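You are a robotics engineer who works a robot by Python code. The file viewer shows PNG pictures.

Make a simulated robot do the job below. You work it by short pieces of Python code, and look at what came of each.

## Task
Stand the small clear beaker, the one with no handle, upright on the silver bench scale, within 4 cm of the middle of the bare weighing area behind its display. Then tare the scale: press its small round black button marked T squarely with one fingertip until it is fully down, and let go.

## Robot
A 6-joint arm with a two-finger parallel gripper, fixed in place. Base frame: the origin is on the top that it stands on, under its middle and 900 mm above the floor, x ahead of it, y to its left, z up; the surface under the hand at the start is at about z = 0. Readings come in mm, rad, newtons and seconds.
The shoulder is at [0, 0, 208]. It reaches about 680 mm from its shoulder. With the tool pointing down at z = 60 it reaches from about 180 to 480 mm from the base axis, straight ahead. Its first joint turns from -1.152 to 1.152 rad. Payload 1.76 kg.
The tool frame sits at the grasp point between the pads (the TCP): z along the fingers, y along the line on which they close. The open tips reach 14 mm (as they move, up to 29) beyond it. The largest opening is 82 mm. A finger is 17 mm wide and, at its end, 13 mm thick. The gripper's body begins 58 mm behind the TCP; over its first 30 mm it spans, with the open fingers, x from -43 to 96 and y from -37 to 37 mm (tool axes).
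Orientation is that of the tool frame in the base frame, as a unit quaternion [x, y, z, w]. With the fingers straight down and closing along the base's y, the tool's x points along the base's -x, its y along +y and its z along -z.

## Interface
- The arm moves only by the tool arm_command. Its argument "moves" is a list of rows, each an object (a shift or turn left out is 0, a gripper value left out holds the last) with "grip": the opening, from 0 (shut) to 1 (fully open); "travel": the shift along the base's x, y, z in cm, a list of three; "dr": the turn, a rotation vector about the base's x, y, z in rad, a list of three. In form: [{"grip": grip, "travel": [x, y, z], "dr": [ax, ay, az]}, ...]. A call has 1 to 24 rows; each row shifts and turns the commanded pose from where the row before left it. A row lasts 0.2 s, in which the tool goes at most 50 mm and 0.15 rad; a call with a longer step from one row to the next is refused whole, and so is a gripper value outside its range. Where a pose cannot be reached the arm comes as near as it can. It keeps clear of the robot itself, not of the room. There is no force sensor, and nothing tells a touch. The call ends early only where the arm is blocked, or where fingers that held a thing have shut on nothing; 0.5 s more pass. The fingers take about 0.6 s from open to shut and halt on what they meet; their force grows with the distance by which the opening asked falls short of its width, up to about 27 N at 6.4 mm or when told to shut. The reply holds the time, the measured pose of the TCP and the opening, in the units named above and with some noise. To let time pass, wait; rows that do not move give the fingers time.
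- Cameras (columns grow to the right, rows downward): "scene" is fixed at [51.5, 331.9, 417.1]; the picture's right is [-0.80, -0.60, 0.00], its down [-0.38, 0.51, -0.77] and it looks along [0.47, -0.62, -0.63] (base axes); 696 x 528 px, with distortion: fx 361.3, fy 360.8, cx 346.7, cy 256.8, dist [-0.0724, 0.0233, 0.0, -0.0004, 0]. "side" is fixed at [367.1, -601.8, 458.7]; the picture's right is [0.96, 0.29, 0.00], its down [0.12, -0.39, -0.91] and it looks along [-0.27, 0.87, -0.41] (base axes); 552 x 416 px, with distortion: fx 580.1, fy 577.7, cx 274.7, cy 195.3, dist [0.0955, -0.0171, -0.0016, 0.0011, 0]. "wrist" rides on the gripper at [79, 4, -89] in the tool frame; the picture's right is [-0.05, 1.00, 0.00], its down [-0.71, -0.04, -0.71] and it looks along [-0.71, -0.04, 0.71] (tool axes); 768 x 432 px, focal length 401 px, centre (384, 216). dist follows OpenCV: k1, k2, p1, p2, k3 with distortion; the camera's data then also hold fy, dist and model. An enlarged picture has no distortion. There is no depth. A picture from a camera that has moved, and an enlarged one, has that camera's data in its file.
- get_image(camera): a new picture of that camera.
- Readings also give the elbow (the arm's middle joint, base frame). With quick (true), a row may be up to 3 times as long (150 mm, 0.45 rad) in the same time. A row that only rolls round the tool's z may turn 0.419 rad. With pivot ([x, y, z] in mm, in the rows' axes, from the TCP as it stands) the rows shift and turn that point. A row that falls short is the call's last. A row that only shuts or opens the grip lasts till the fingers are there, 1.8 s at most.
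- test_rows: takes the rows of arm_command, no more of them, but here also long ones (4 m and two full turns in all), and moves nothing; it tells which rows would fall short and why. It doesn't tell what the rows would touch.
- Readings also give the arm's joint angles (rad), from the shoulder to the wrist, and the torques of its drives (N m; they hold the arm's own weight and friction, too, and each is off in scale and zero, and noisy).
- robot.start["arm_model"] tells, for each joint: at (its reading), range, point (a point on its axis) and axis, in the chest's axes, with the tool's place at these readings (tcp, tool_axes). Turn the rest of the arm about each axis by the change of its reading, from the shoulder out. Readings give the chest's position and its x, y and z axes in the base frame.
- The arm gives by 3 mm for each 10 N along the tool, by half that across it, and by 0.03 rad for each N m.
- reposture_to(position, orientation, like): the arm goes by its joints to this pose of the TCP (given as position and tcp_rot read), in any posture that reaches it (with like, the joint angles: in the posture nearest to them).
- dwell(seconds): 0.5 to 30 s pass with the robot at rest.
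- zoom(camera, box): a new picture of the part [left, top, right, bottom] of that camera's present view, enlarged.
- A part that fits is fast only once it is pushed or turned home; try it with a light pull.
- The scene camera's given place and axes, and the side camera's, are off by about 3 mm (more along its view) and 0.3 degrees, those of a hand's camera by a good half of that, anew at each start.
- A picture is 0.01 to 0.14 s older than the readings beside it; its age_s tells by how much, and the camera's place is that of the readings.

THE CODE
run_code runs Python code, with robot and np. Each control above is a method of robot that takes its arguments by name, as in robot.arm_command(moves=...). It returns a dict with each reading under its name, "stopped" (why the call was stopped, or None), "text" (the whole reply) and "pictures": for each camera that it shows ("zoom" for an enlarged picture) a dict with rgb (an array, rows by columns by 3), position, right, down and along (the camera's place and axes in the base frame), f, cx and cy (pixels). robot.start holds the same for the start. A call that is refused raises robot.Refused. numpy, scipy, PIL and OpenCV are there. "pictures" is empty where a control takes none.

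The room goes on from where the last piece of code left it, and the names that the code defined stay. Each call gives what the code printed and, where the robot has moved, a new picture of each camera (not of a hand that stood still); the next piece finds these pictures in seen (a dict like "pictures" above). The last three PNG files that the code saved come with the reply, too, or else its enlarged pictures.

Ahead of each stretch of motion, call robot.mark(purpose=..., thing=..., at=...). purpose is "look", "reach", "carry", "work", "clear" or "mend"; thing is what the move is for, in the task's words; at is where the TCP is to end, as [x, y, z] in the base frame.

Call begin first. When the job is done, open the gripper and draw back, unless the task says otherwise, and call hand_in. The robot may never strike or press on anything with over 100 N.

Request:
begin()

```text
The code runs in /workdir/runs/start0.
clock: 0.0
position: [345.1, 131.7, 219.5]
tcp_rot: [0.0, 1.0, 0.0, 0.0]
opening: 81.6
joint angles: [-0.367, 0.433, 0.0, 1.206, -0.003, 1.503, 0.37]
joint torques: [0.17, -6.13, -0.42, -3.36, 0.04, 0.05, -0.01]
elbow: [108.9, 43.5, 405.9]
chest position: [0.3, 0.1, 209.1]
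chest axes: [[1.0, 0.0, 0.0], [0.0, 1.0, 0.0], [0.0, 0.0, 1.0]]
at 0 s; pictures: scene, wrist, side
```

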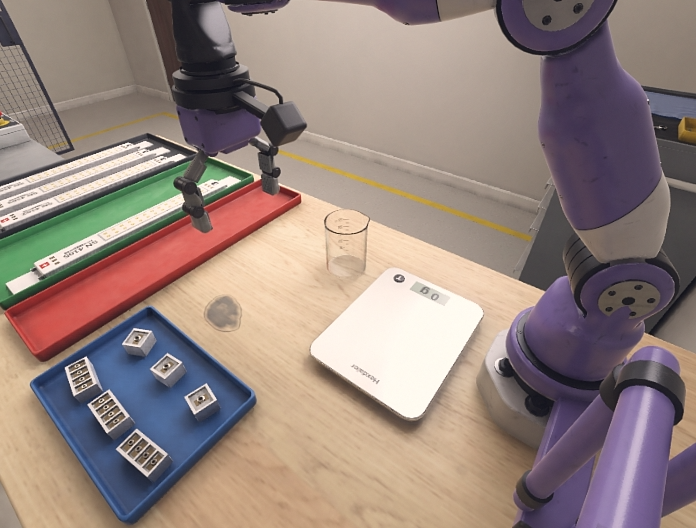

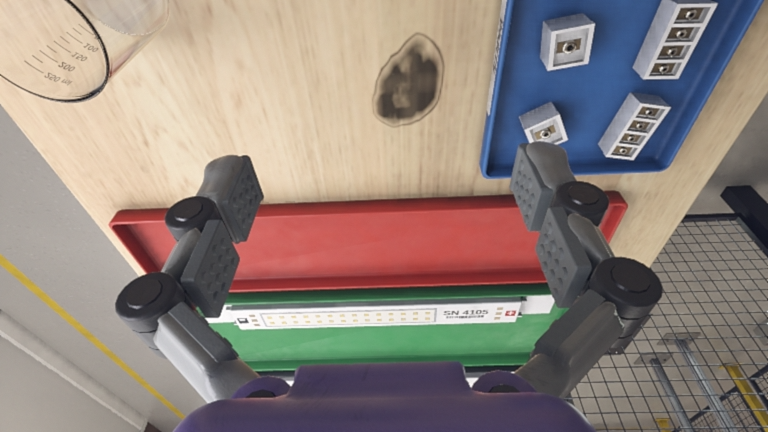

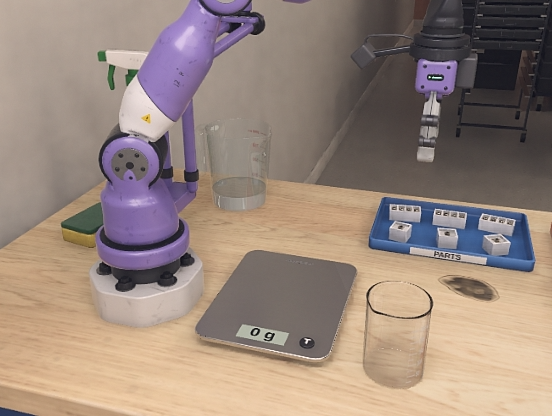

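```python
print(robot.start.keys())
print(robot.start["arm_model"])
for k,p in robot.start["pictures"].items():
    print(k,{a:b for a,b in p.items() if a!='rgb'})
z1=robot.zoom(camera="side",box=[180,230,460,410])
z2=robot.zoom(camera="scene",box=[290,190,510,430])
for z in (z1,z2):
    print(z['text'])
    for k,p in z["pictures"].items():
        print(k,p['rgb'].shape,{a:b for a,b in p.items() if a!='rgb'})
```

```text
dict_keys(['stopped', 'text', 'clock', 'position', 'tcp_rot', 'opening', 'joint angles', 'joint torques', 'elbow', 'chest position', 'chest axes', 'pictures', 'arm_model'])
{'at': [-0.36652, 0.43302, 0.0, 1.20585, -0.00279, 1.50308, 0.36931], 'range': [[-1.11701, 1.11701], [-1.46608, 2.05949], [0.0, 0.0], [0.03491, 2.56563], [-1.46608, 1.46608], [-2.00713, 2.00713], [-3.00197, 3.00197]], 'point': [[0.0, 0.0, -108.0], [0.0, 0.0, 0.0], [27.1, 10.4, 62.7], [111.3, 42.7, 198.7], [297.3, 114.1, 210.0], [345.3, 132.7, 206.5], [345.2, 132.7, 145.5]], 'axis': [[0.0, 0.0, -1.0], [-0.3583, 0.9336, 0.0], [0.0, 0.0, 0.0], [-0.3583, 0.9336, 0.0], [-0.0635, -0.0244, -0.9977], [-0.361, 0.9326, 0.0002], [-0.0004, 0.0001, -1.0]], 'slides': [False, False, False, False, False, False, False], 'tcp': [345.2, 132.7, 12.1], 'tool_axes': [[-1.0, -0.0001, 0.0004], [-0.0001, 1.0, 0.0001], [-0.0004, 0.0001, -1.0]]}
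scene {'position': array([ 51.5, 331.9, 417.1]), 'right': array([-0.7973, -0.6035,  0.    ]), 'down': array([-0.3832,  0.5063, -0.7726]), 'along': array([ 0.4663, -0.616 , -0.6349]), 'f': 361.3, 'cx': 346.7, 'cy': 256.8, 'fy': 360.8, 'dist': array([-0.0724,  0.0233,  0.    , -0.0004,  0.    ]), 'model': 'radial', 'age_s': 0.045}
wrist {'position': array([265. , 134.9, 310.7]), 'right': array([5.320e-02, 9.986e-01, 8.000e-04]), 'down': array([ 0.7059, -0.038 ,  0.7074]), 'along': array([ 0.7064, -0.037 , -0.7069]), 'f': 400.6, 'cx': 384.0, 'cy': 216.0, 'age_s': 0.025}
side {'position': array([ 367.1, -601.8,  458.7]), 'right': array([0.9568, 0.2909, 0.    ]), 'down': array([ 0.1196, -0.3934, -0.9116]), 'along': array([-0.2652,  0.8721, -0.4112]), 'f': 580.1, 'cx': 274.7, 'cy': 195.3, 'fy': 577.7, 'dist': array([ 0.0955, -0.0171, -0.0016,  0.0011,  0.    ]), 'model': 'radial', 'age_s': 0.046}
1.99 times; it has an f, cx and cy of its own
zoom (417, 552, 3) {'position': array([ 367.1, -601.8,  458.7]), 'right': array([0.9568, 0.2909, 0.    ]), 'down': array([ 0.1196, -0.3934, -0.9116]), 'along': array([-0.2652,  0.8721, -0.4112]), 'f': 1152.5, 'cx': 187.6, 'cy': -19.1, 'age_s': 0.046}
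2.12 times; it has an f, cx and cy of its own
zoom (524, 696, 3) {'position': array([ 51.5, 331.9, 417.1]), 'right': array([-0.7973, -0.6035,  0.    ]), 'down': array([-0.3832,  0.5063, -0.7726]), 'along': array([ 0.4663, -0.616 , -0.6349]), 'f': 766.9, 'cx': 230.6, 'cy': 144.4, 'age_s': 0.045}
at 0 s; pictures: 002_zoom.png, 003_zoom.png
```

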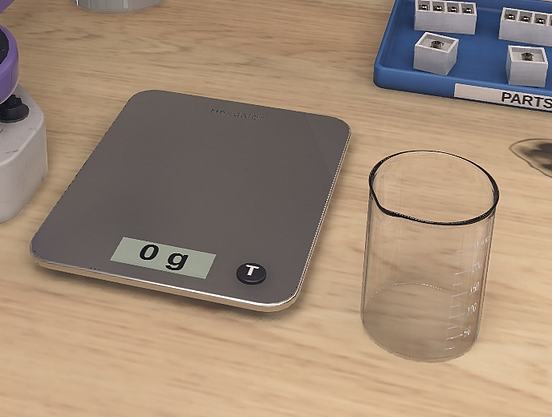

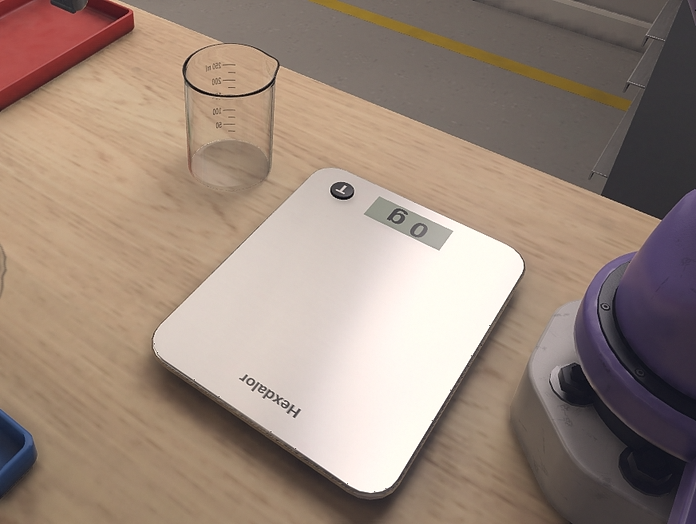

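```python
from PIL import Image
import cv2
Z={}
def zz(name,cam,box,save=True):
    p=robot.zoom(camera=cam,box=box)['pictures']['zoom']
    Z[name]=p
    if save: Image.fromarray(p['rgb']).save(name+'.png')
    print(name,p['rgb'].shape,p['f'],p['cx'],p['cy'])
    return p
Z['s1']=z1['pictures']['zoom'];Z['c1']=z2['pictures']['zoom']
def ray(p,u,v):
    if 'dist' in p:
        K=np.array([[p['f'],0,p['cx']],[0,p['fy'],p['cy']],[0,0,1]])
        x,y=cv2.undistortPoints(np.array([[[u,v]]],float),K,np.array(p['dist']))[0,0]
    else:
        x,y=(u-p['cx'])/p['f'],(v-p['cy'])/p['f']
    d=np.array(p['along'])+x*np.array(p['right'])+y*np.array(p['down'])
    return np.array(p['position'],float),d/np.linalg.norm(d)
def onz(p,u,v,z):
    o,d=ray(p,u,v); return o+d*(z-o[2])/d[2]
def tri(*obs):
    A=np.zeros((3,3));b=np.zeros(3);R=[]
    for p,u,v in obs:
        o,d=ray(p,u,v);M=np.eye(3)-np.outer(d,d);A+=M;b+=M@o;R.append((o,M))
    X=np.linalg.solve(A,b)
    return X.round(1),[round(float(np.linalg.norm(M@(X-o))),1) for o,M in R]
def proj(p,X):
    X=np.atleast_2d(X)-np.array(p['position'])
    x=X@p['right']/(X@p['along']);y=X@p['down']/(X@p['along'])
    if 'dist' in p:
        k1,k2,p1,p2,k3=p['dist'];r2=x*x+y*y;k=1+k1*r2+k2*r2*r2
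        x,y=x*k+2*p1*x*y+p2*(r2+2*x*x),y*k+p1*(r2+2*y*y)+2*p2*x*y
    return np.c_[x*p['f']+p['cx'],y*p.get('fy',p['f'])+p['cy']]
zz('sb','side',[330,270,470,395])
zz('cb','scene',[300,200,400,290])
zz('wb','wrist',[0,0,220,124])
print(tri((Z['s1'],251,271),(Z['c1'],342,189)))
```

```text
sb (417, 552, 3) 1948.1 -139.8 -249.4
cb (524, 696, 3) 2094.4 328.4 330.5
wb (432, 768, 3) 1395.8 1337.8 752.5
(array([242.6, -61.7,  20.3]), [0.4, 0.4])
at 0 s; pictures: sb.png, cb.png, wb.png
```

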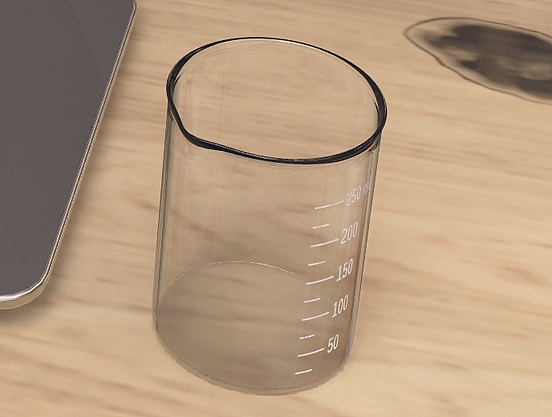

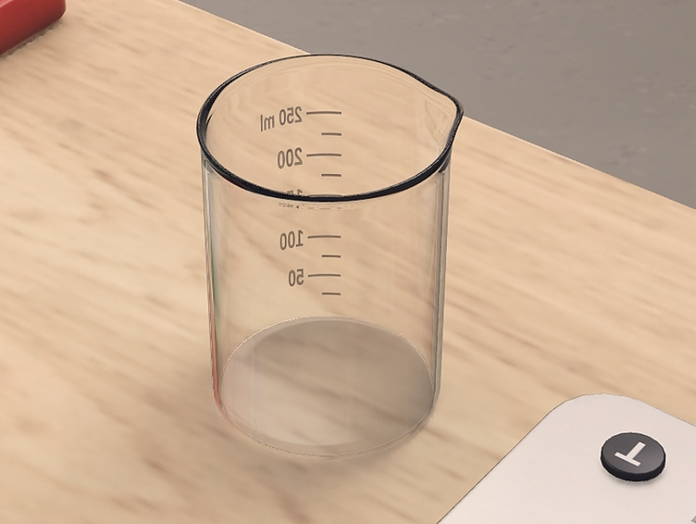

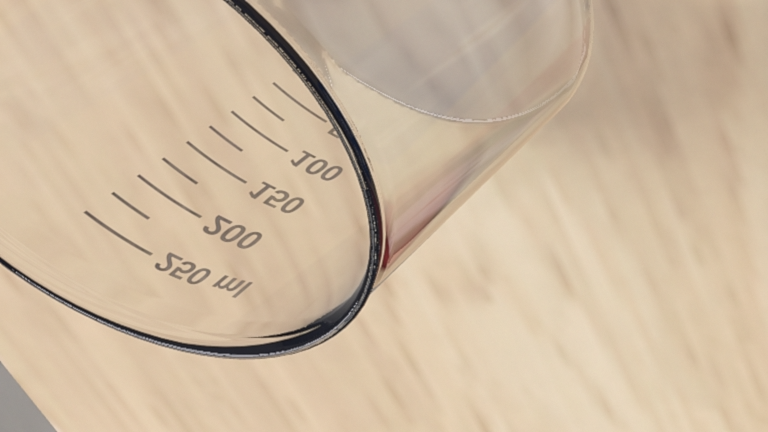

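```python
zz('st','side',[260,310,352,379])
zz('ct','scene',[350,245,466,333])
```

```text
st (417, 552, 3) 3497.7 88.5 -689.0
ct (524, 696, 3) 2123.4 -16.4 70.0
at 0 s; pictures: st.png, ct.png
```

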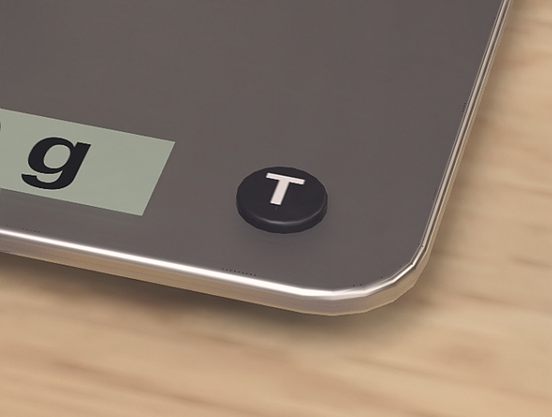

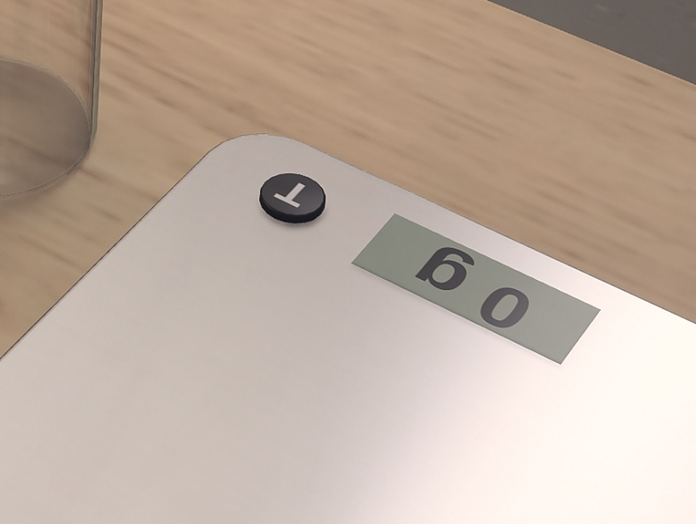

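```python
print('btn',tri((Z['st'],282,192.5),(Z['ct'],292.5,194.5)))
print('Tjunction',tri((Z['st'],285.5,178.5),(Z['ct'],287,202)))
print('disp',tri((Z['st'],175,141),(Z['ct'],352,264)),tri((Z['st'],143,215),(Z['ct'],394,213)))
print('disp2',tri((Z['s1'],123,237),(Z['ct'],561,364)),tri((Z['s1'],110,260),(Z['ct'],601,310)))
for uv in [(138,87),(356,116),(299,312),(24,260)]: print(onz(Z['s1'],*uv,17.5).round(1))
for uv in [(322,160),(533,256),(381,507),(143,347)]: print(onz(Z['c1'],*uv,17.5).round(1))
print('btn d',np.linalg.norm(onz(Z['st'],236,195,20)-onz(Z['st'],328,198,20)))
from scipy.optimize import least_squares
pts={}
for n in ('sb','cb','wb'):
    g=Z[n]['rgb'].astype(float).max(2)
    m=g<70
    if n=='sb': m[:,395:]=0;m[:,:160]=0;m[170:]=0
    if n=='cb': m[:,470:]=0;m[:,:190]=0;m[205:]=0;m[:45]=0
    v,u=np.nonzero(m);pts[n]=np.c_[u,v][::max(1,len(u)//300)]
def res(q,names):
    r=[]
    for n in names:
        P=np.array([onz(Z[n],u,v,q[2]) for u,v in pts[n]])
        r+=list(np.hypot(P[:,0]-q[0],P[:,1]-q[1])-q[3])
    return np.array(r)
for names in (('sb','cb'),('sb','cb','wb'),('sb','wb')):
    s=least_squares(res,[330,-60,90,33],args=(names,),loss='soft_l1');print(names,s.x.round(1),np.abs(s.fun).mean())
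print('spout',tri((Z['sb'],187,139),(Z['cb'],462,110)))
print('bottom',onz(Z['sb'],254,327,1),onz(Z['cb'],326,386,1))
print(np.linalg.norm(onz(Z['sb'],153,322,1)-onz(Z['sb'],353,335,1)),np.linalg.norm(onz(Z['cb'],214,390,1)-onz(Z['cb'],440,390,1)))
```

```text
btn (array([242.7, -61.7,  20. ]), [0.2, 0.2])
Tjunction (array([242.3, -57.8,  20.4]), [0.1, 0.1])
disp (array([217.3, -49.7,  17.9]), [0.0, 0.0]) (array([217.8, -73.9,  18.1]), [0.1, 0.1])
disp2 (array([157.2, -50.1,  18. ]), [0.0, 0.0]) (array([157.3, -73.8,  18. ]), [0.2, 0.2])
[103.9 131.9  17.5]
[272.2 137.8  17.5]
[276.4 -85.8  17.5]
[107.4 -88.3  17.5]
[274.7 -84.3  17.5]
[102.9 -85.3  17.5]
[102.9 134.1  17.5]
[268.7 135.   17.5]
btn d 17.952127404930618
('sb', 'cb') [341.9 -52.6  94.3  35.1] 0.9400983091968845
('sb', 'cb', 'wb') [341.2 -53.4  94.4  34.7] 1.1354759660199887
('sb', 'wb') [340.6 -54.   94.7  34.7] 0.8779450934236045
spout (array([317.6, -82.2,  93.2]), [0.5, 0.5])
bottom [342.6327779 -54.3084254   1.       ] [341.68927195 -50.24435474   1.        ]
68.05195419132941 68.35326389298514
at 0 s; pictures: none, as the robot has not moved
```

```python
zz('cf','scene',[165,130,305,240])
zz('sf','side',[340,30,500,170])
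zz('wf','wrist',[470,120,690,330])
p0=np.array(robot.start['position'])
def rows_to(wps,p0):
    r=[];p=np.array(p0,float)
    for w in wps:
        r.append({'travel':list((np.array(w)-p)/10)});p=np.array(w,float)
    return r
print(robot.test_rows(moves=rows_to([[341.5,-53,135],[341.5,-53,66],[341.5,-53,110],[188,42,110],[188,42,84],[188,42,150],[242.7,-109,150],[242.7,-109,30]],p0))['text'])
```

```text
cf (524, 696, 3) 1670.0 874.8 601.5
sf (417, 552, 3) 1736.8 -153.1 491.7
wf (432, 768, 3) 824.2 -19.2 197.5
every row is in reach
at 0 s; pictures: scene, wrist, side, cf.png, sf.png, wf.png
```

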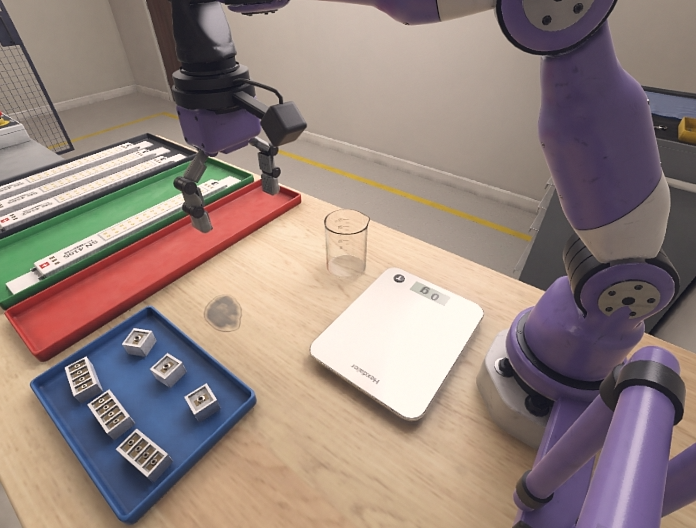

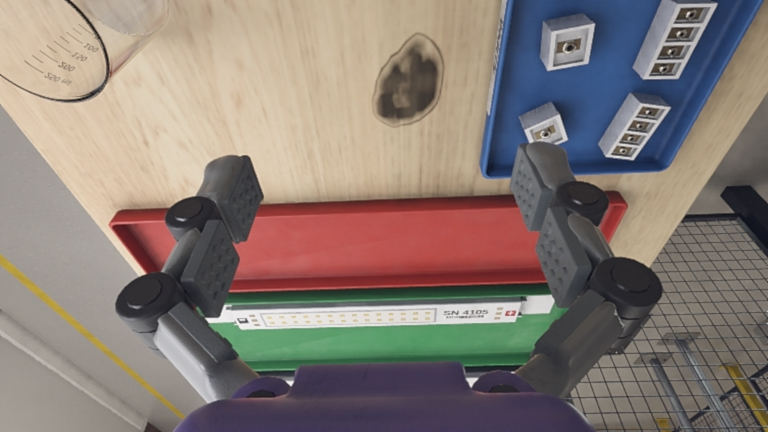

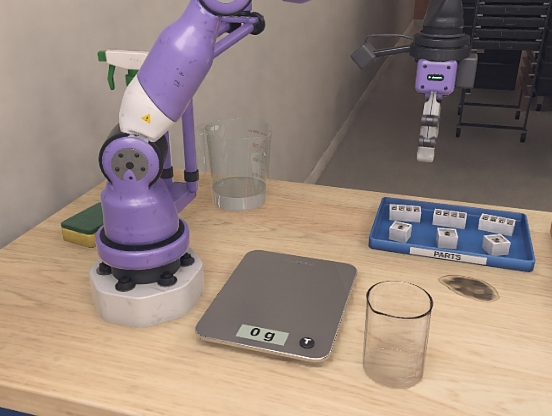

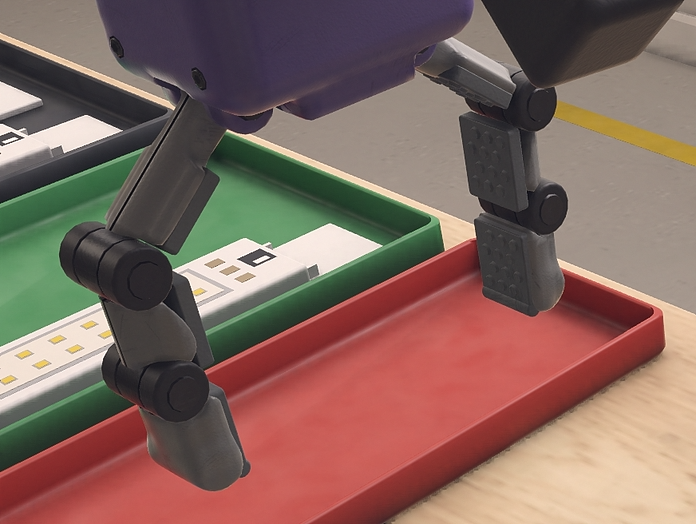

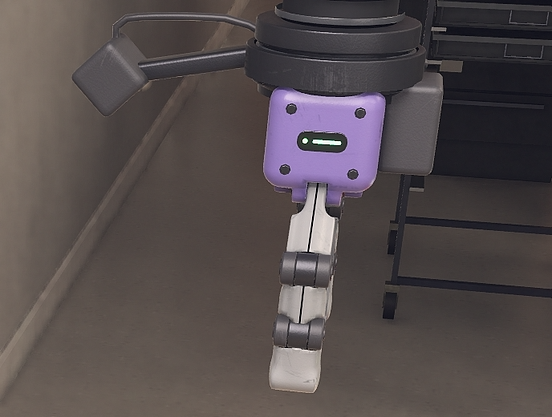

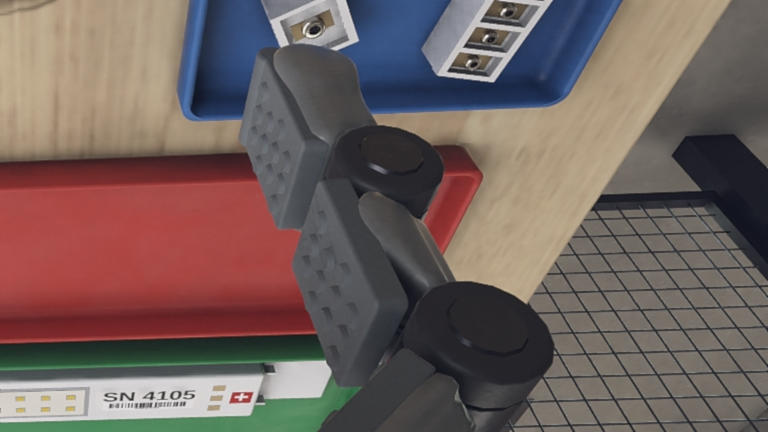

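```python
from scipy.spatial.transform import Rotation as Rot
def overlay(p,pos,quat,opening,name,extra=None,tip=14):
    im=p['rgb'].copy();R=Rot.from_quat(quat).as_matrix()
    for s in (1,-1):
        for y in (opening/2,opening/2+13):
            c=np.array([[-8.5,s*y,tip],[8.5,s*y,tip],[8.5,s*y,tip-22],[-8.5,s*y,tip-22]])@R.T+pos
            cv2.polylines(im,[proj(p,c).round().astype(np.int32)],True,(0,255,0) if y==opening/2 else (0,255,255),1)
    if extra is not None:
        for e in extra: cv2.polylines(im,[proj(p,e).round().astype(np.int32)],True,(255,0,0),1)
    Image.fromarray(im).save(name+'.png')
for n in ('cf','sf','wf'): overlay(Z[n],p0,robot.start['tcp_rot'],81.6,'o_'+n)
```

```text
at 0 s; pictures: o_cf.png, o_sf.png, o_wf.png
```

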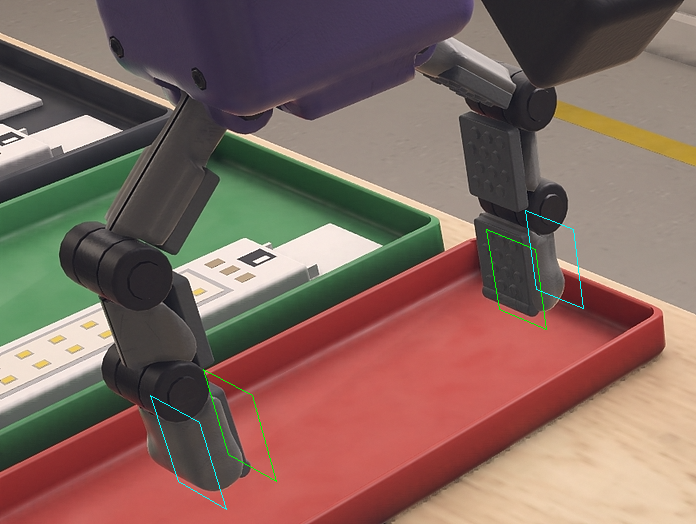

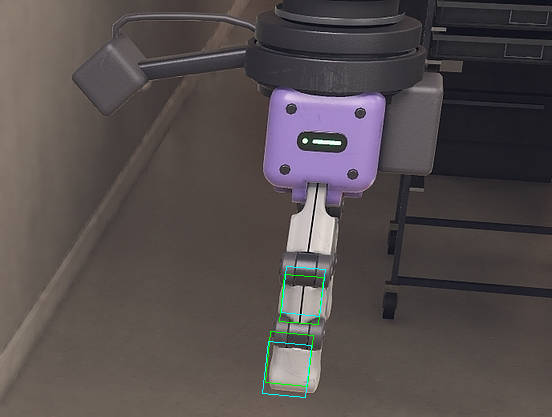

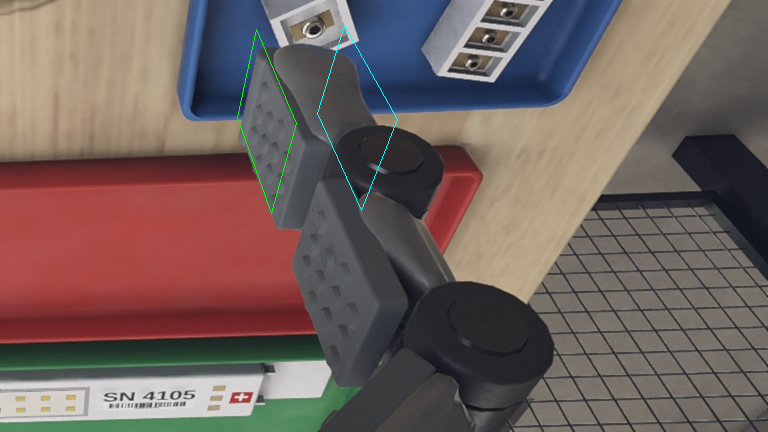

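```python
cmd=p0.copy().astype(float)
def path_rows(P,grip=None):
    global cmd
    rows=[]
    for i,w in enumerate(P):
        w=np.array(w,float)
        r={'travel':[float(x) for x in (w-cmd)/10]}
        if grip is not None: r['grip']=float(grip if np.isscalar(grip) else grip[i])
        rows.append(r);cmd=w
    return rows
def bez(C,n):
    C=np.array(C,float);t=np.linspace(0,1,400)
    from math import comb
    k=len(C)-1
    B=sum(comb(k,i)*((1-t)**(k-i)*t**i)[:,None]*C[i] for i in range(k+1))
    s=np.r_[0,np.cumsum(np.linalg.norm(np.diff(B,axis=0),axis=1))]
    u=np.linspace(0,1,n+1)[1:];e=(3*u**2-2*u**3)*s[-1]
    return np.c_[[np.interp(e,s,B[:,j]) for j in range(3)]].T
robot.mark(purpose='reach',thing='small clear beaker',at=[340,-53,78])
r=robot.arm_command(moves=path_rows(bez([cmd,[340,-53,195],[340,-53,124]],9),1.0))
print(r['text'])
th=np.linspace(0,2*np.pi,60)
def circ(x,y,z,r): return np.c_[x+r*np.cos(th),y+r*np.sin(th),z+0*th]
zz('c2','scene',[270,140,430,290],False);zz('s2','side',[330,190,480,390],False)
Z['w2']=robot.get_image(camera='wrist')['pictures']['wrist']
for n in ('c2','s2','w2'): overlay(Z[n],np.array(r['position']),r['tcp_rot'],r['opening'],'o_'+n,[circ(341.5,-53,94.4,35)])
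```

```text
clock: 2.2
position: [340.8, -52.4, 124.2]
tcp_rot: [0.0, 1.0, 0.001, 0.0]
opening: 81.6
joint angles: [0.154, 0.396, 0.0, 1.649, -0.002, 1.096, -0.152]
joint torques: [-0.26, -5.93, -0.33, -3.06, 0.12, 0.0, -0.06]
elbow: [107.9, -17.3, 410.6]
joints allow a turn about the tool's z of: [3.142, -2.793]
chest position: [0.3, 0.1, 209.1]
chest axes: [[1.0, 0.0, 0.0], [0.0, 1.0, 0.0], [0.0, 0.0, 1.0]]
c2 (524, 696, 3) 1247.1 336.3 408.3
s2 (417, 552, 3) 1216.3 6.0 11.1
at 2 s; pictures: scene, wrist, side, o_c2.png, o_s2.png, o_w2.png
```

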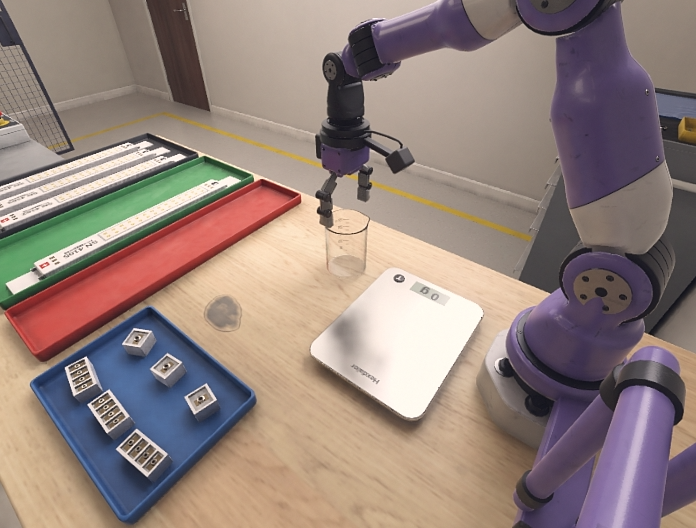

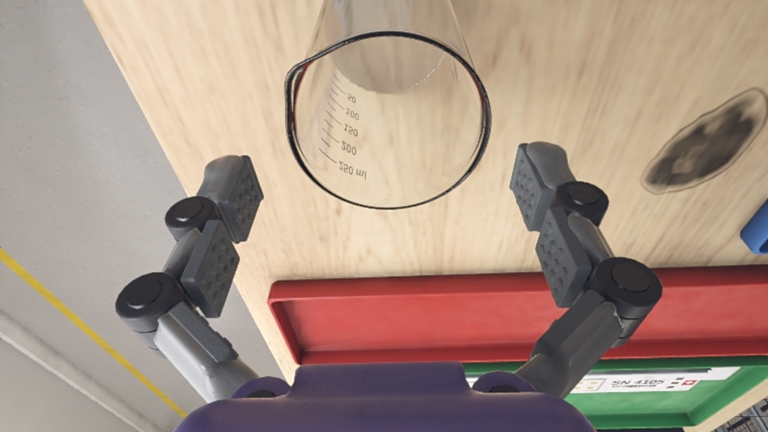

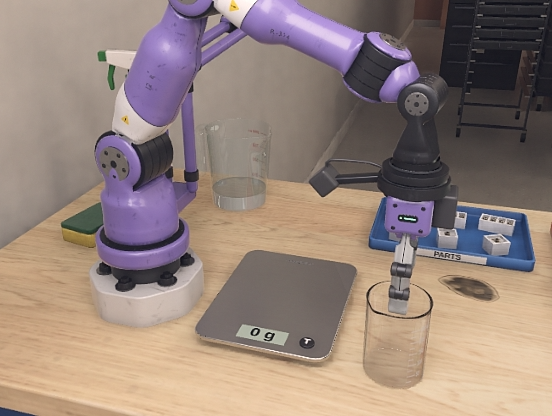

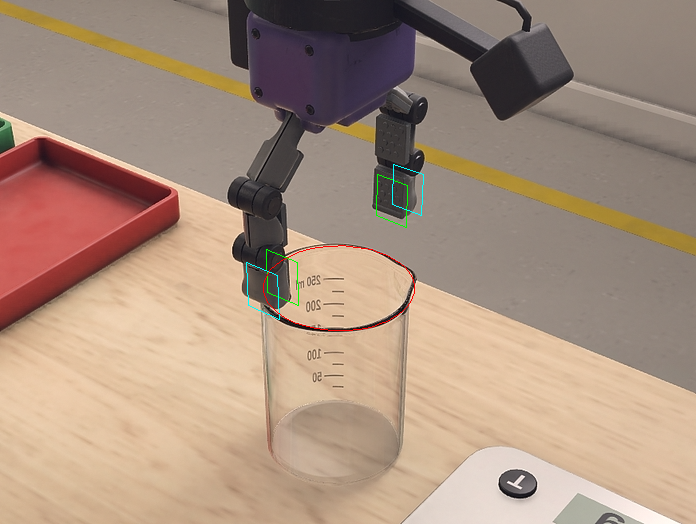

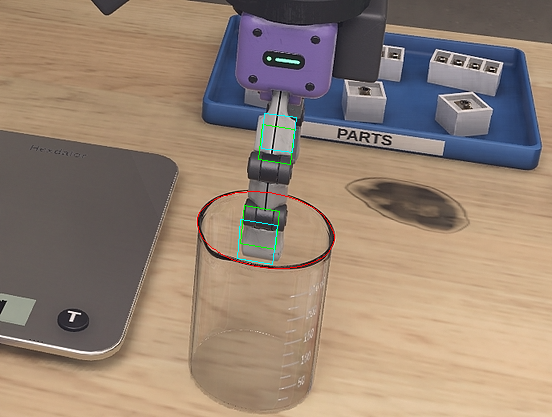

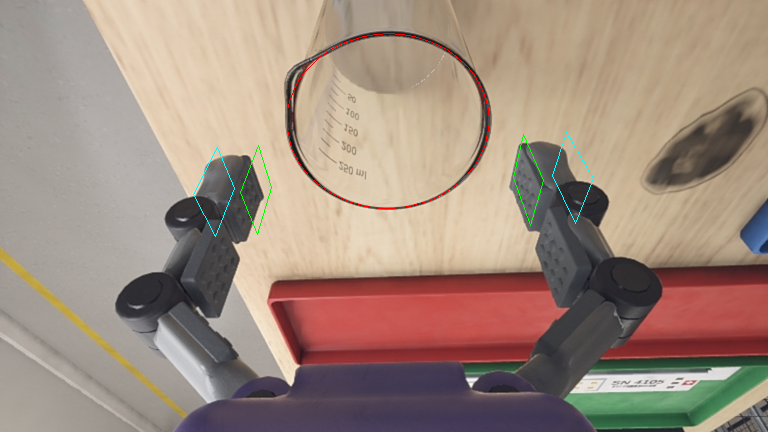

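```python
r=robot.arm_command(moves=path_rows(bez([cmd,[339.2,-52.7,110],[339.2,-52.7,78]],5),1.0)+[{'grip':0.76}])
print(r['text'])
zz('c3','scene',[280,170,420,290]);zz('s3','side',[330,230,480,395])
```

```text
clock: 4.3
position: [340.3, -52.9, 78.7]
tcp_rot: [0.0, 1.0, 0.001, 0.0]
opening: 69.3
joint angles: [0.155, 0.475, 0.0, 1.731, -0.002, 0.935, -0.154]
joint torques: [0.35, -5.17, -0.3, -2.48, -0.06, 0.0, -0.01]
elbow: [127.5, -21.8, 400.4]
joints allow a turn about the tool's z of: [3.142, -2.793]
chest position: [0.3, 0.1, 209.1]
chest axes: [[1.0, 0.0, 0.0], [0.0, 1.0, 0.0], [0.0, 0.0, 1.0]]
c3 (524, 696, 3) 1563.9 333.4 379.0
s3 (417, 552, 3) 1476.4 -51.6 -88.0
at 4 s; pictures: scene, wrist, side, c3.png, s3.png
```

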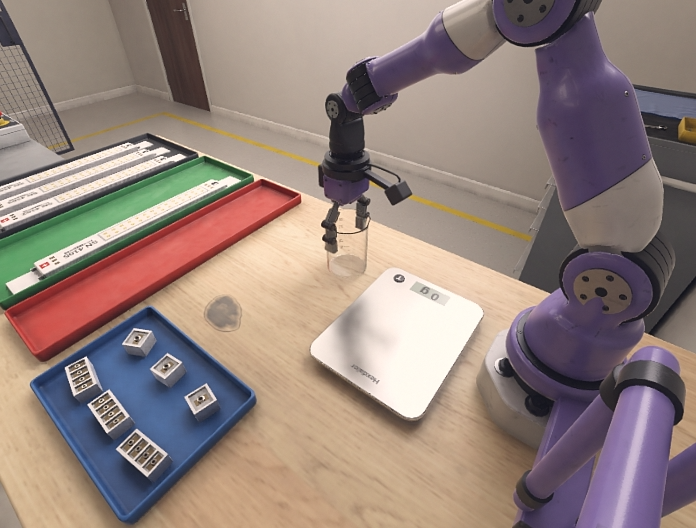

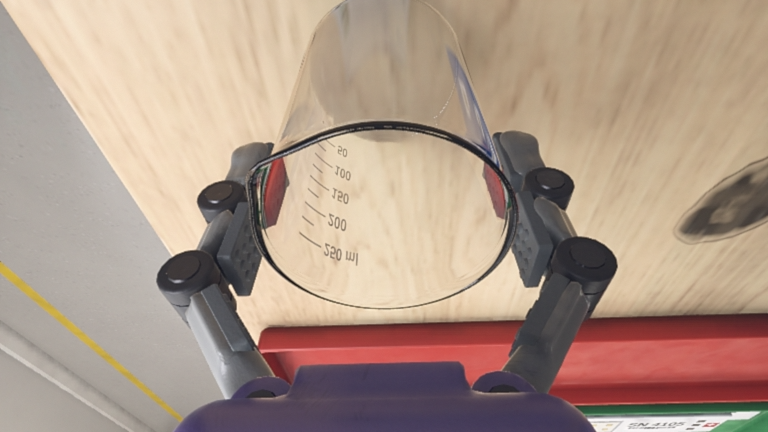

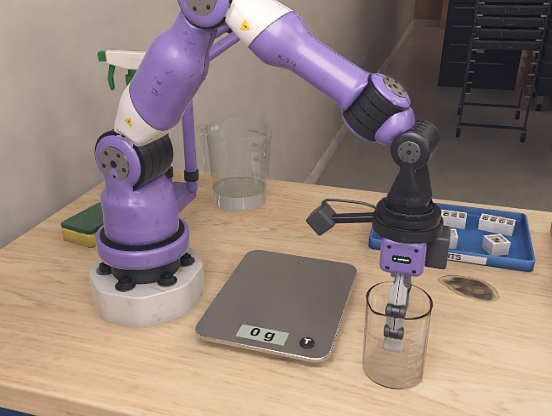

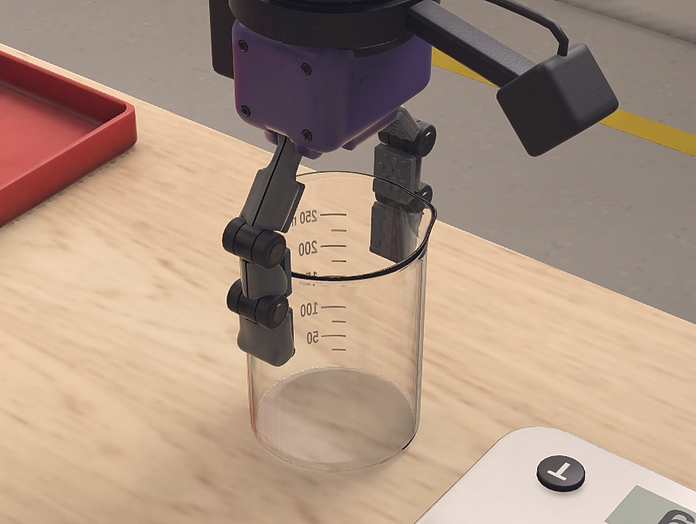

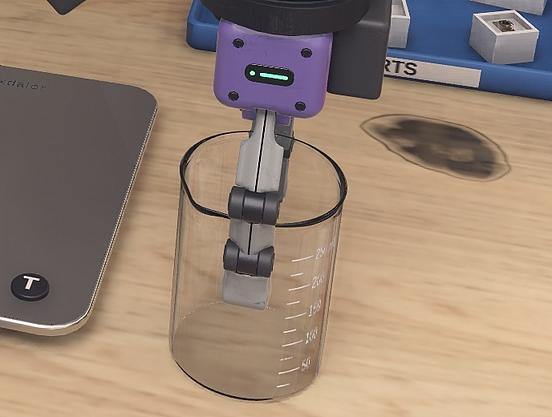

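```python
robot.mark(purpose='carry',thing='small clear beaker onto the silver bench scale',at=[188,42,96])
rows=path_rows(bez([cmd,[339,-53,150],[188,42,160],[188,42,103]],13))
t=robot.test_rows(moves=rows)['text'];print(t)
assert 'every row' in t
r=robot.arm_command(moves=rows)
print(r['text'])
zz('c4','scene',[300,220,500,420]);zz('s4','side',[200,170,380,365])
```

```text
every row is in reach
clock: 7.2
position: [187.9, 42.6, 103.3]
tcp_rot: [0.0, 1.0, 0.001, 0.0]
opening: 69.3
joint angles: [-0.227, -0.173, 0.0, 2.438, -0.002, 0.874, 0.229]
joint torques: [0.82, -3.16, -0.41, -2.86, -0.06, 0.07, -0.04]
elbow: [-15.7, -3.3, 439.4]
joints allow a turn about the tool's z of: [2.793, -3.142]
chest position: [0.3, 0.1, 209.1]
chest axes: [[1.0, 0.0, 0.0], [0.0, 1.0, 0.0], [0.0, 0.0, 1.0]]
c4 (524, 696, 3) 922.4 207.5 95.3
s4 (417, 552, 3) 1243.3 243.4 54.4
at 7 s; pictures: scene, wrist, side, c4.png, s4.png
```

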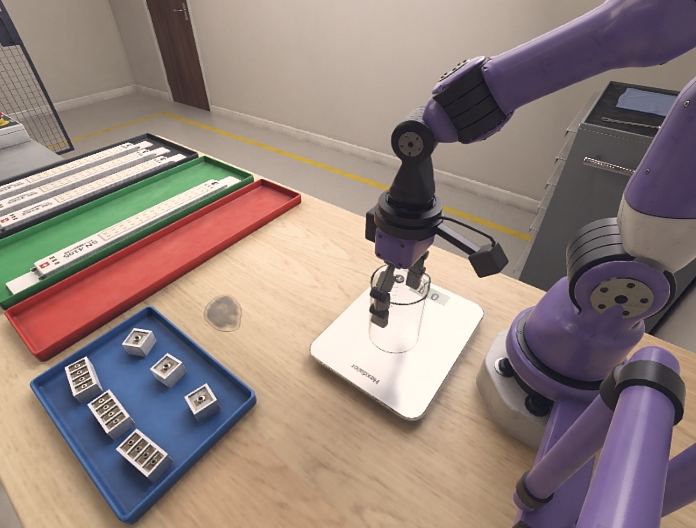

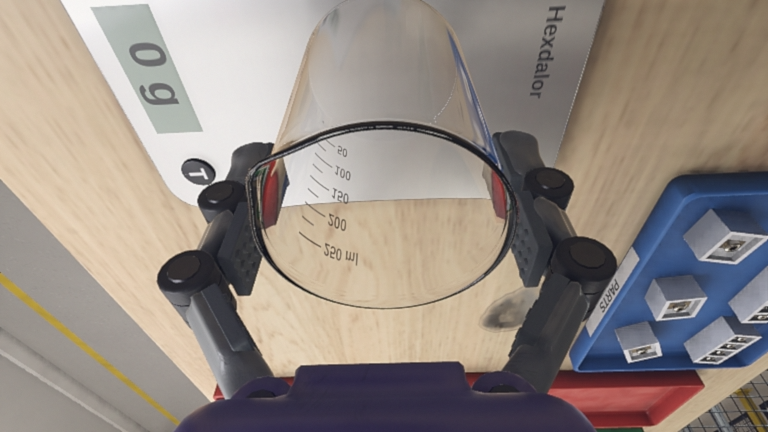

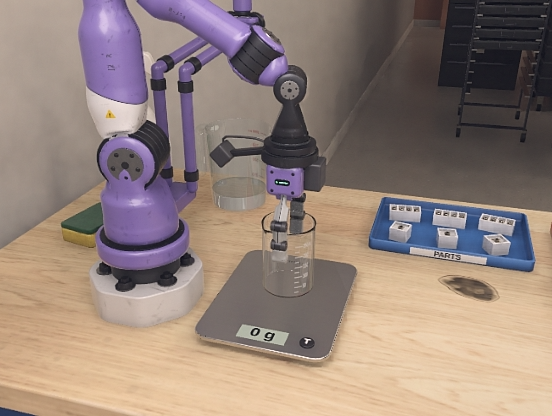

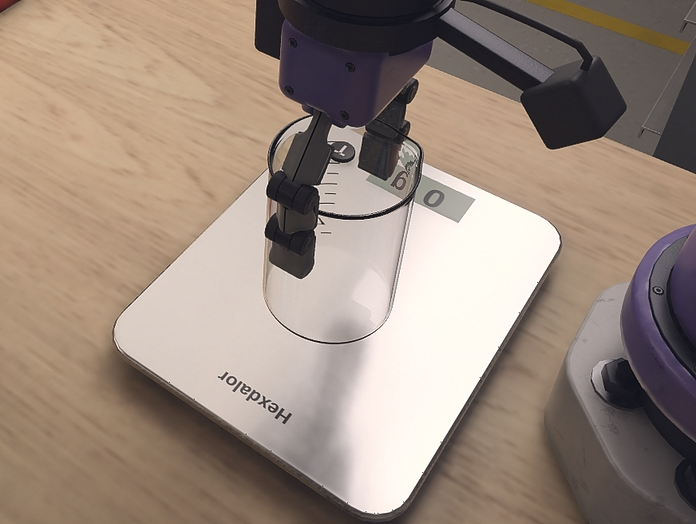

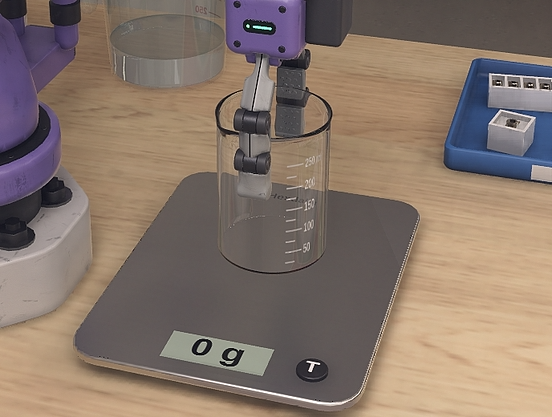

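```python
zz('w4','wrist',[120,110,280,200])
r=robot.arm_command(moves=path_rows([[188,42,100],[188,42,97.8],[188,42,96.5]]))
print(r['text'])
zz('s5','side',[200,170,380,365])
```

```text
w4 (432, 768, 3) 1923.1 1267.2 508.8
clock: 8.1
position: [188.3, 42.8, 97.3]
tcp_rot: [0.0, 1.0, 0.001, 0.0]
opening: 69.3
joint angles: [-0.223, -0.15, 0.0, 2.452, -0.003, 0.84, 0.225]
joint torques: [0.56, -3.09, -0.29, -2.69, 0.08, -0.04, -0.02]
elbow: [-10.0, -2.4, 441.3]
joints allow a turn about the tool's z of: [2.793, -3.142]
chest position: [0.3, 0.1, 209.1]
chest axes: [[1.0, 0.0, 0.0], [0.0, 1.0, 0.0], [0.0, 0.0, 1.0]]
s5 (417, 552, 3) 1243.3 243.4 54.4
at 8 s; pictures: scene, wrist, side, w4.png, s5.png
```

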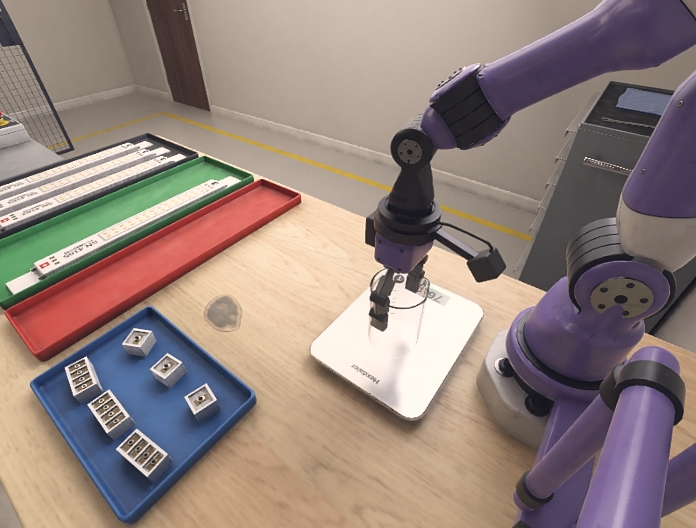

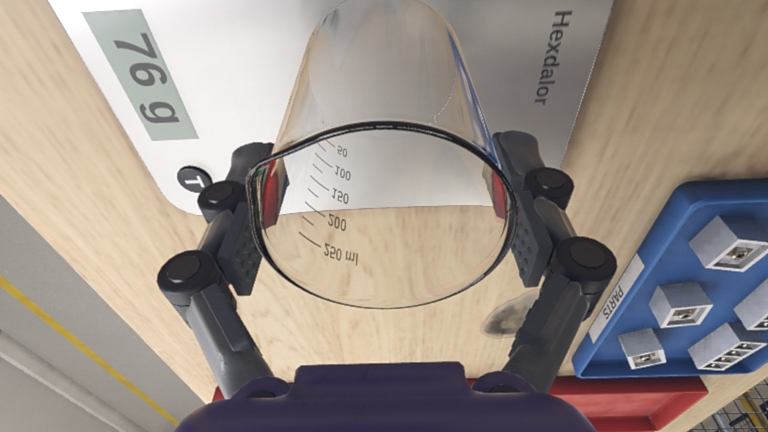

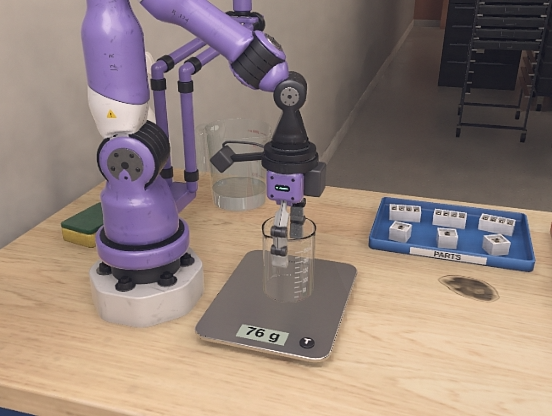

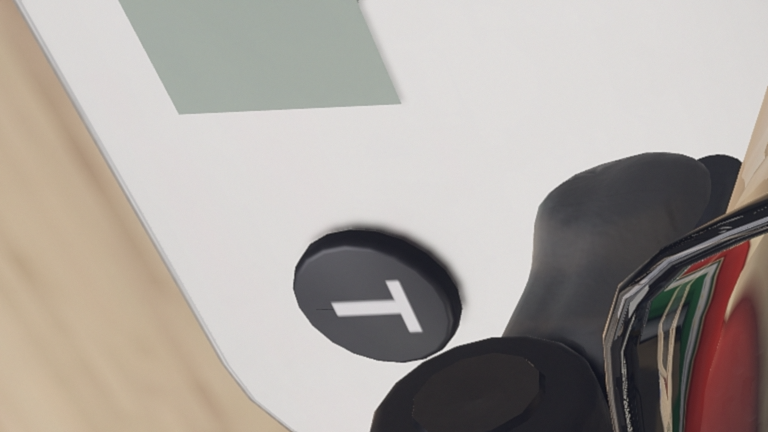

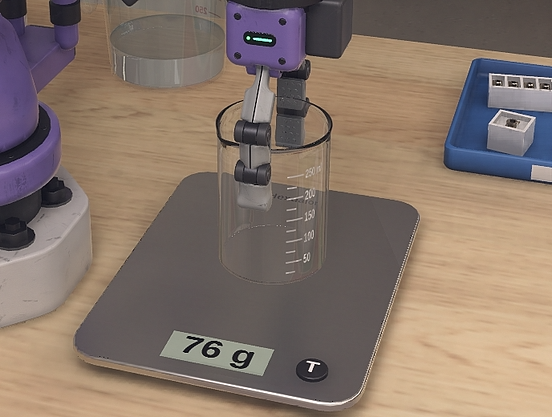

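```python
print(onz(Z['w4'],376,302,20.5),tri((Z['st'],282,192.5),(Z['ct'],292.5,194.5),(Z['w4'],376,302)))
robot.mark(purpose='clear',thing='small clear beaker',at=[188,42,145])
r=robot.arm_command(moves=[{'grip':1.0}]+path_rows(bez([cmd,[188,42,145]],4)))
print(r['text'])
assert r['stopped'] is None and r['opening']>80
robot.mark(purpose='reach',thing='round black button marked T',at=[240.5,-108,44])
P=bez([cmd,[205,-10,165],[240.5,-108,185],[240.5,-108,125],[240.5,-108,44]],12)
print(P.round())
rows=path_rows(P)
t=robot.test_rows(moves=rows)['text'];print(t)
assert 'every row' in t
r=robot.arm_command(moves=rows)
print(r['text'])
zz('c6','scene',[345,225,461,313]);zz('s6','side',[250,290,370,380]);zz('w6','wrist',[430,90,630,202])
```

```text
[242.31047424 -63.49733636  20.5       ] (array([242.6, -62.6,  20.3]), [0.3, 1.0, 1.0])
clock: 10.0
position: [189.8, 43.3, 145.0]
tcp_rot: [0.0, 1.0, 0.001, 0.0]
opening: 82.2
joint angles: [-0.22, -0.271, 0.0, 2.339, -0.003, 1.072, 0.225]
joint torques: [0.58, -2.73, -0.47, -3.26, 0.02, 0.12, -0.04]
elbow: [-38.3, -8.5, 437.7]
joints allow a turn about the tool's z of: [2.793, -3.142]
chest position: [0.3, 0.1, 209.1]
chest axes: [[1.0, 0.0, 0.0], [0.0, 1.0, 0.0], [0.0, 0.0, 1.0]]
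[[ 189.   38.  147.]
 [ 194.   25.  151.]
 [ 200.    7.  156.]
 [ 208.  -17.  160.]
 [ 218.  -44.  161.]
 [ 228.  -72.  155.]
 [ 236.  -94.  135.]
 [ 239. -104.  108.]
 [ 240. -107.   83.]
 [ 240. -108.   62.]
 [ 240. -108.   49.]
 [ 240. -108.   44.]]
every row is in reach
clock: 12.7
position: [240.3, -107.5, 45.0]
tcp_rot: [0.0, 1.0, 0.001, 0.001]
opening: 82.2
joint angles: [0.421, 0.293, 0.0, 2.189, -0.003, 0.66, -0.417]
joint torques: [0.11, -4.59, -0.41, -2.07, 0.09, 0.0, 0.02]
elbow: [82.1, -36.4, 421.5]
joints allow a turn about the tool's z of: [3.316, -2.443]
chest position: [0.3, 0.1, 209.1]
chest axes: [[1.0, 0.0, 0.0], [0.0, 1.0, 0.0], [0.0, 0.0, 1.0]]
c6 (524, 696, 3) 2127.7 13.1 189.1
s6 (417, 552, 3) 2679.5 113.8 -435.2
w6 (432, 768, 3) 1538.4 -176.6 484.8
at 13 s; pictures: scene, wrist, side, c6.png, s6.png, w6.png
```

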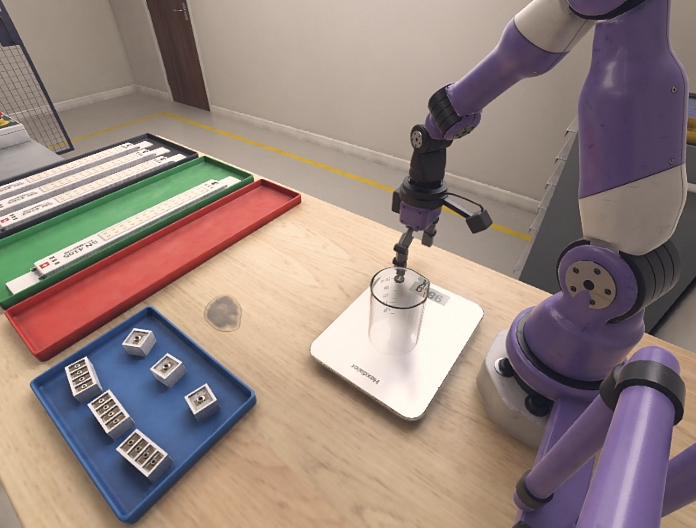

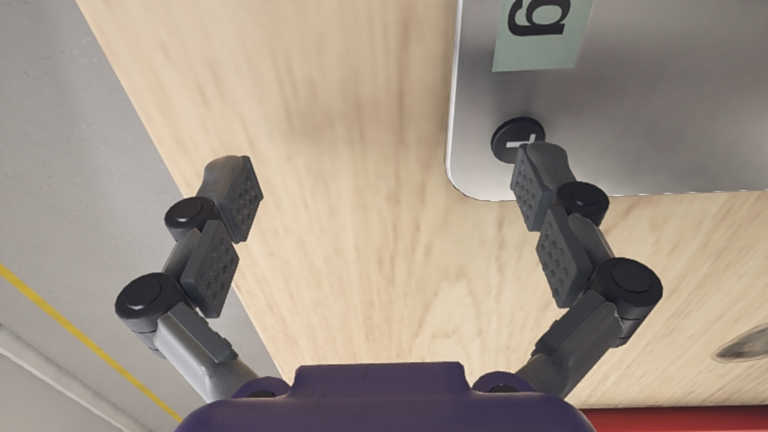

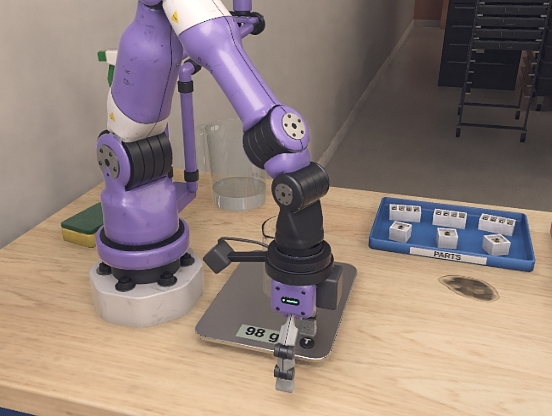

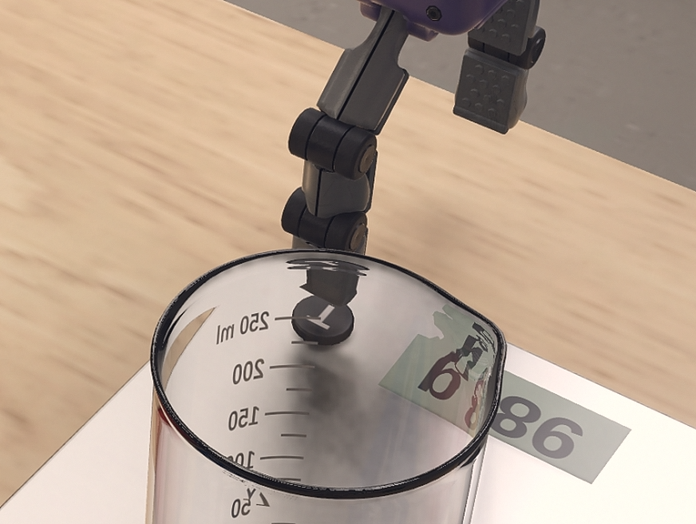

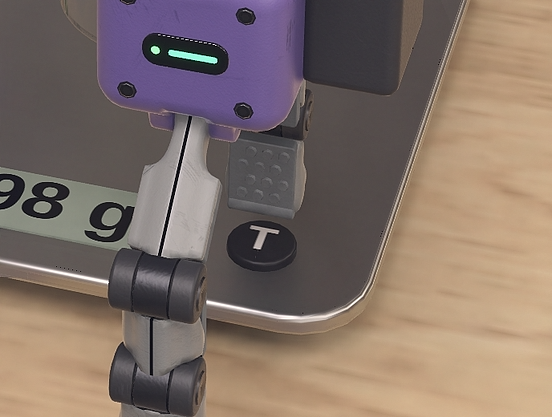

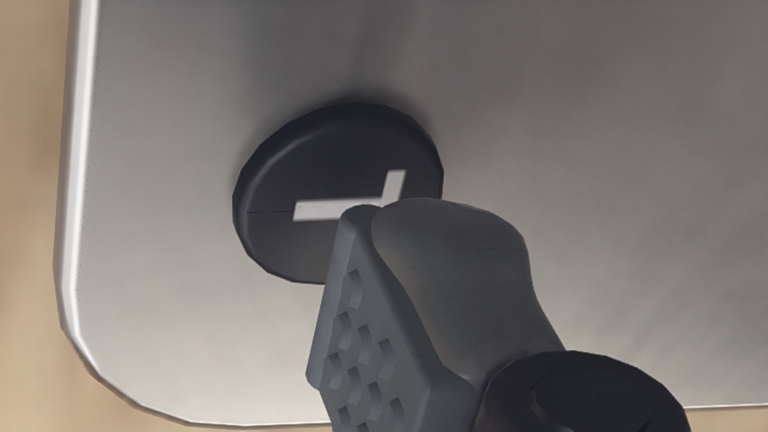

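```python
print('pad -x',tri((Z['s6'],229,206),(Z['w6'],344,213)))
print('pad +x',tri((Z['s6'],293,216),(Z['w6'],307,376)))
print('btn',tri((Z['s6'],262,241),(Z['w6'],339,207)))
print('T foot',tri((Z['s6'],258,249),(Z['w6'],294,211)))
print('tip back',onz(Z['w6'],520,235,35),onz(Z['w6'],420,199,32))
```

```text
pad -x (array([234.5, -65.7,  31.8]), [0.1, 0.1])
pad +x (array([251.1, -66. ,  32.6]), [0.2, 0.2])
btn (array([242.4, -61.8,  19.8]), [0.0, 0.0])
T foot (array([242.3, -65.9,  20.2]), [0.1, 0.1])
tip back [234.94315098 -52.81484814  35.        ] [233.23275815 -60.1032483   32.        ]
at 13 s; pictures: none, as the robot has not moved
```

```python
robot.mark(purpose='work',thing='round black button marked T',at=[240.3,-109.2,29.8])
r=robot.arm_command(moves=path_rows([[240.4,-108.8,39],[240.3,-109.2,34.5],[240.3,-109.2,31.7],[240.3,-109.2,29.8]]))
print(r['text'])
zz('s7','side',[250,290,370,380]);zz('w7','wrist',[430,90,630,202])
```

```text
clock: 13.7
position: [240.0, -107.2, 32.0]
tcp_rot: [0.0, 1.0, 0.002, 0.001]
opening: 82.2
joint angles: [0.424, 0.344, 0.0, 2.189, -0.007, 0.611, -0.421]
joint torques: [0.75, -4.01, -0.38, -1.92, 0.17, 0.13, -0.01]
elbow: [92.9, -42.0, 417.9]
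joints allow a turn about the tool's z of: [3.316, -2.443]
chest position: [0.3, 0.1, 209.1]
chest axes: [[1.0, 0.0, 0.0], [0.0, 1.0, 0.0], [0.0, 0.0, 1.0]]
s7 (417, 552, 3) 2679.5 113.8 -435.2
w7 (432, 768, 3) 1538.4 -176.6 484.8
at 14 s; pictures: scene, wrist, side, s7.png, w7.png
```

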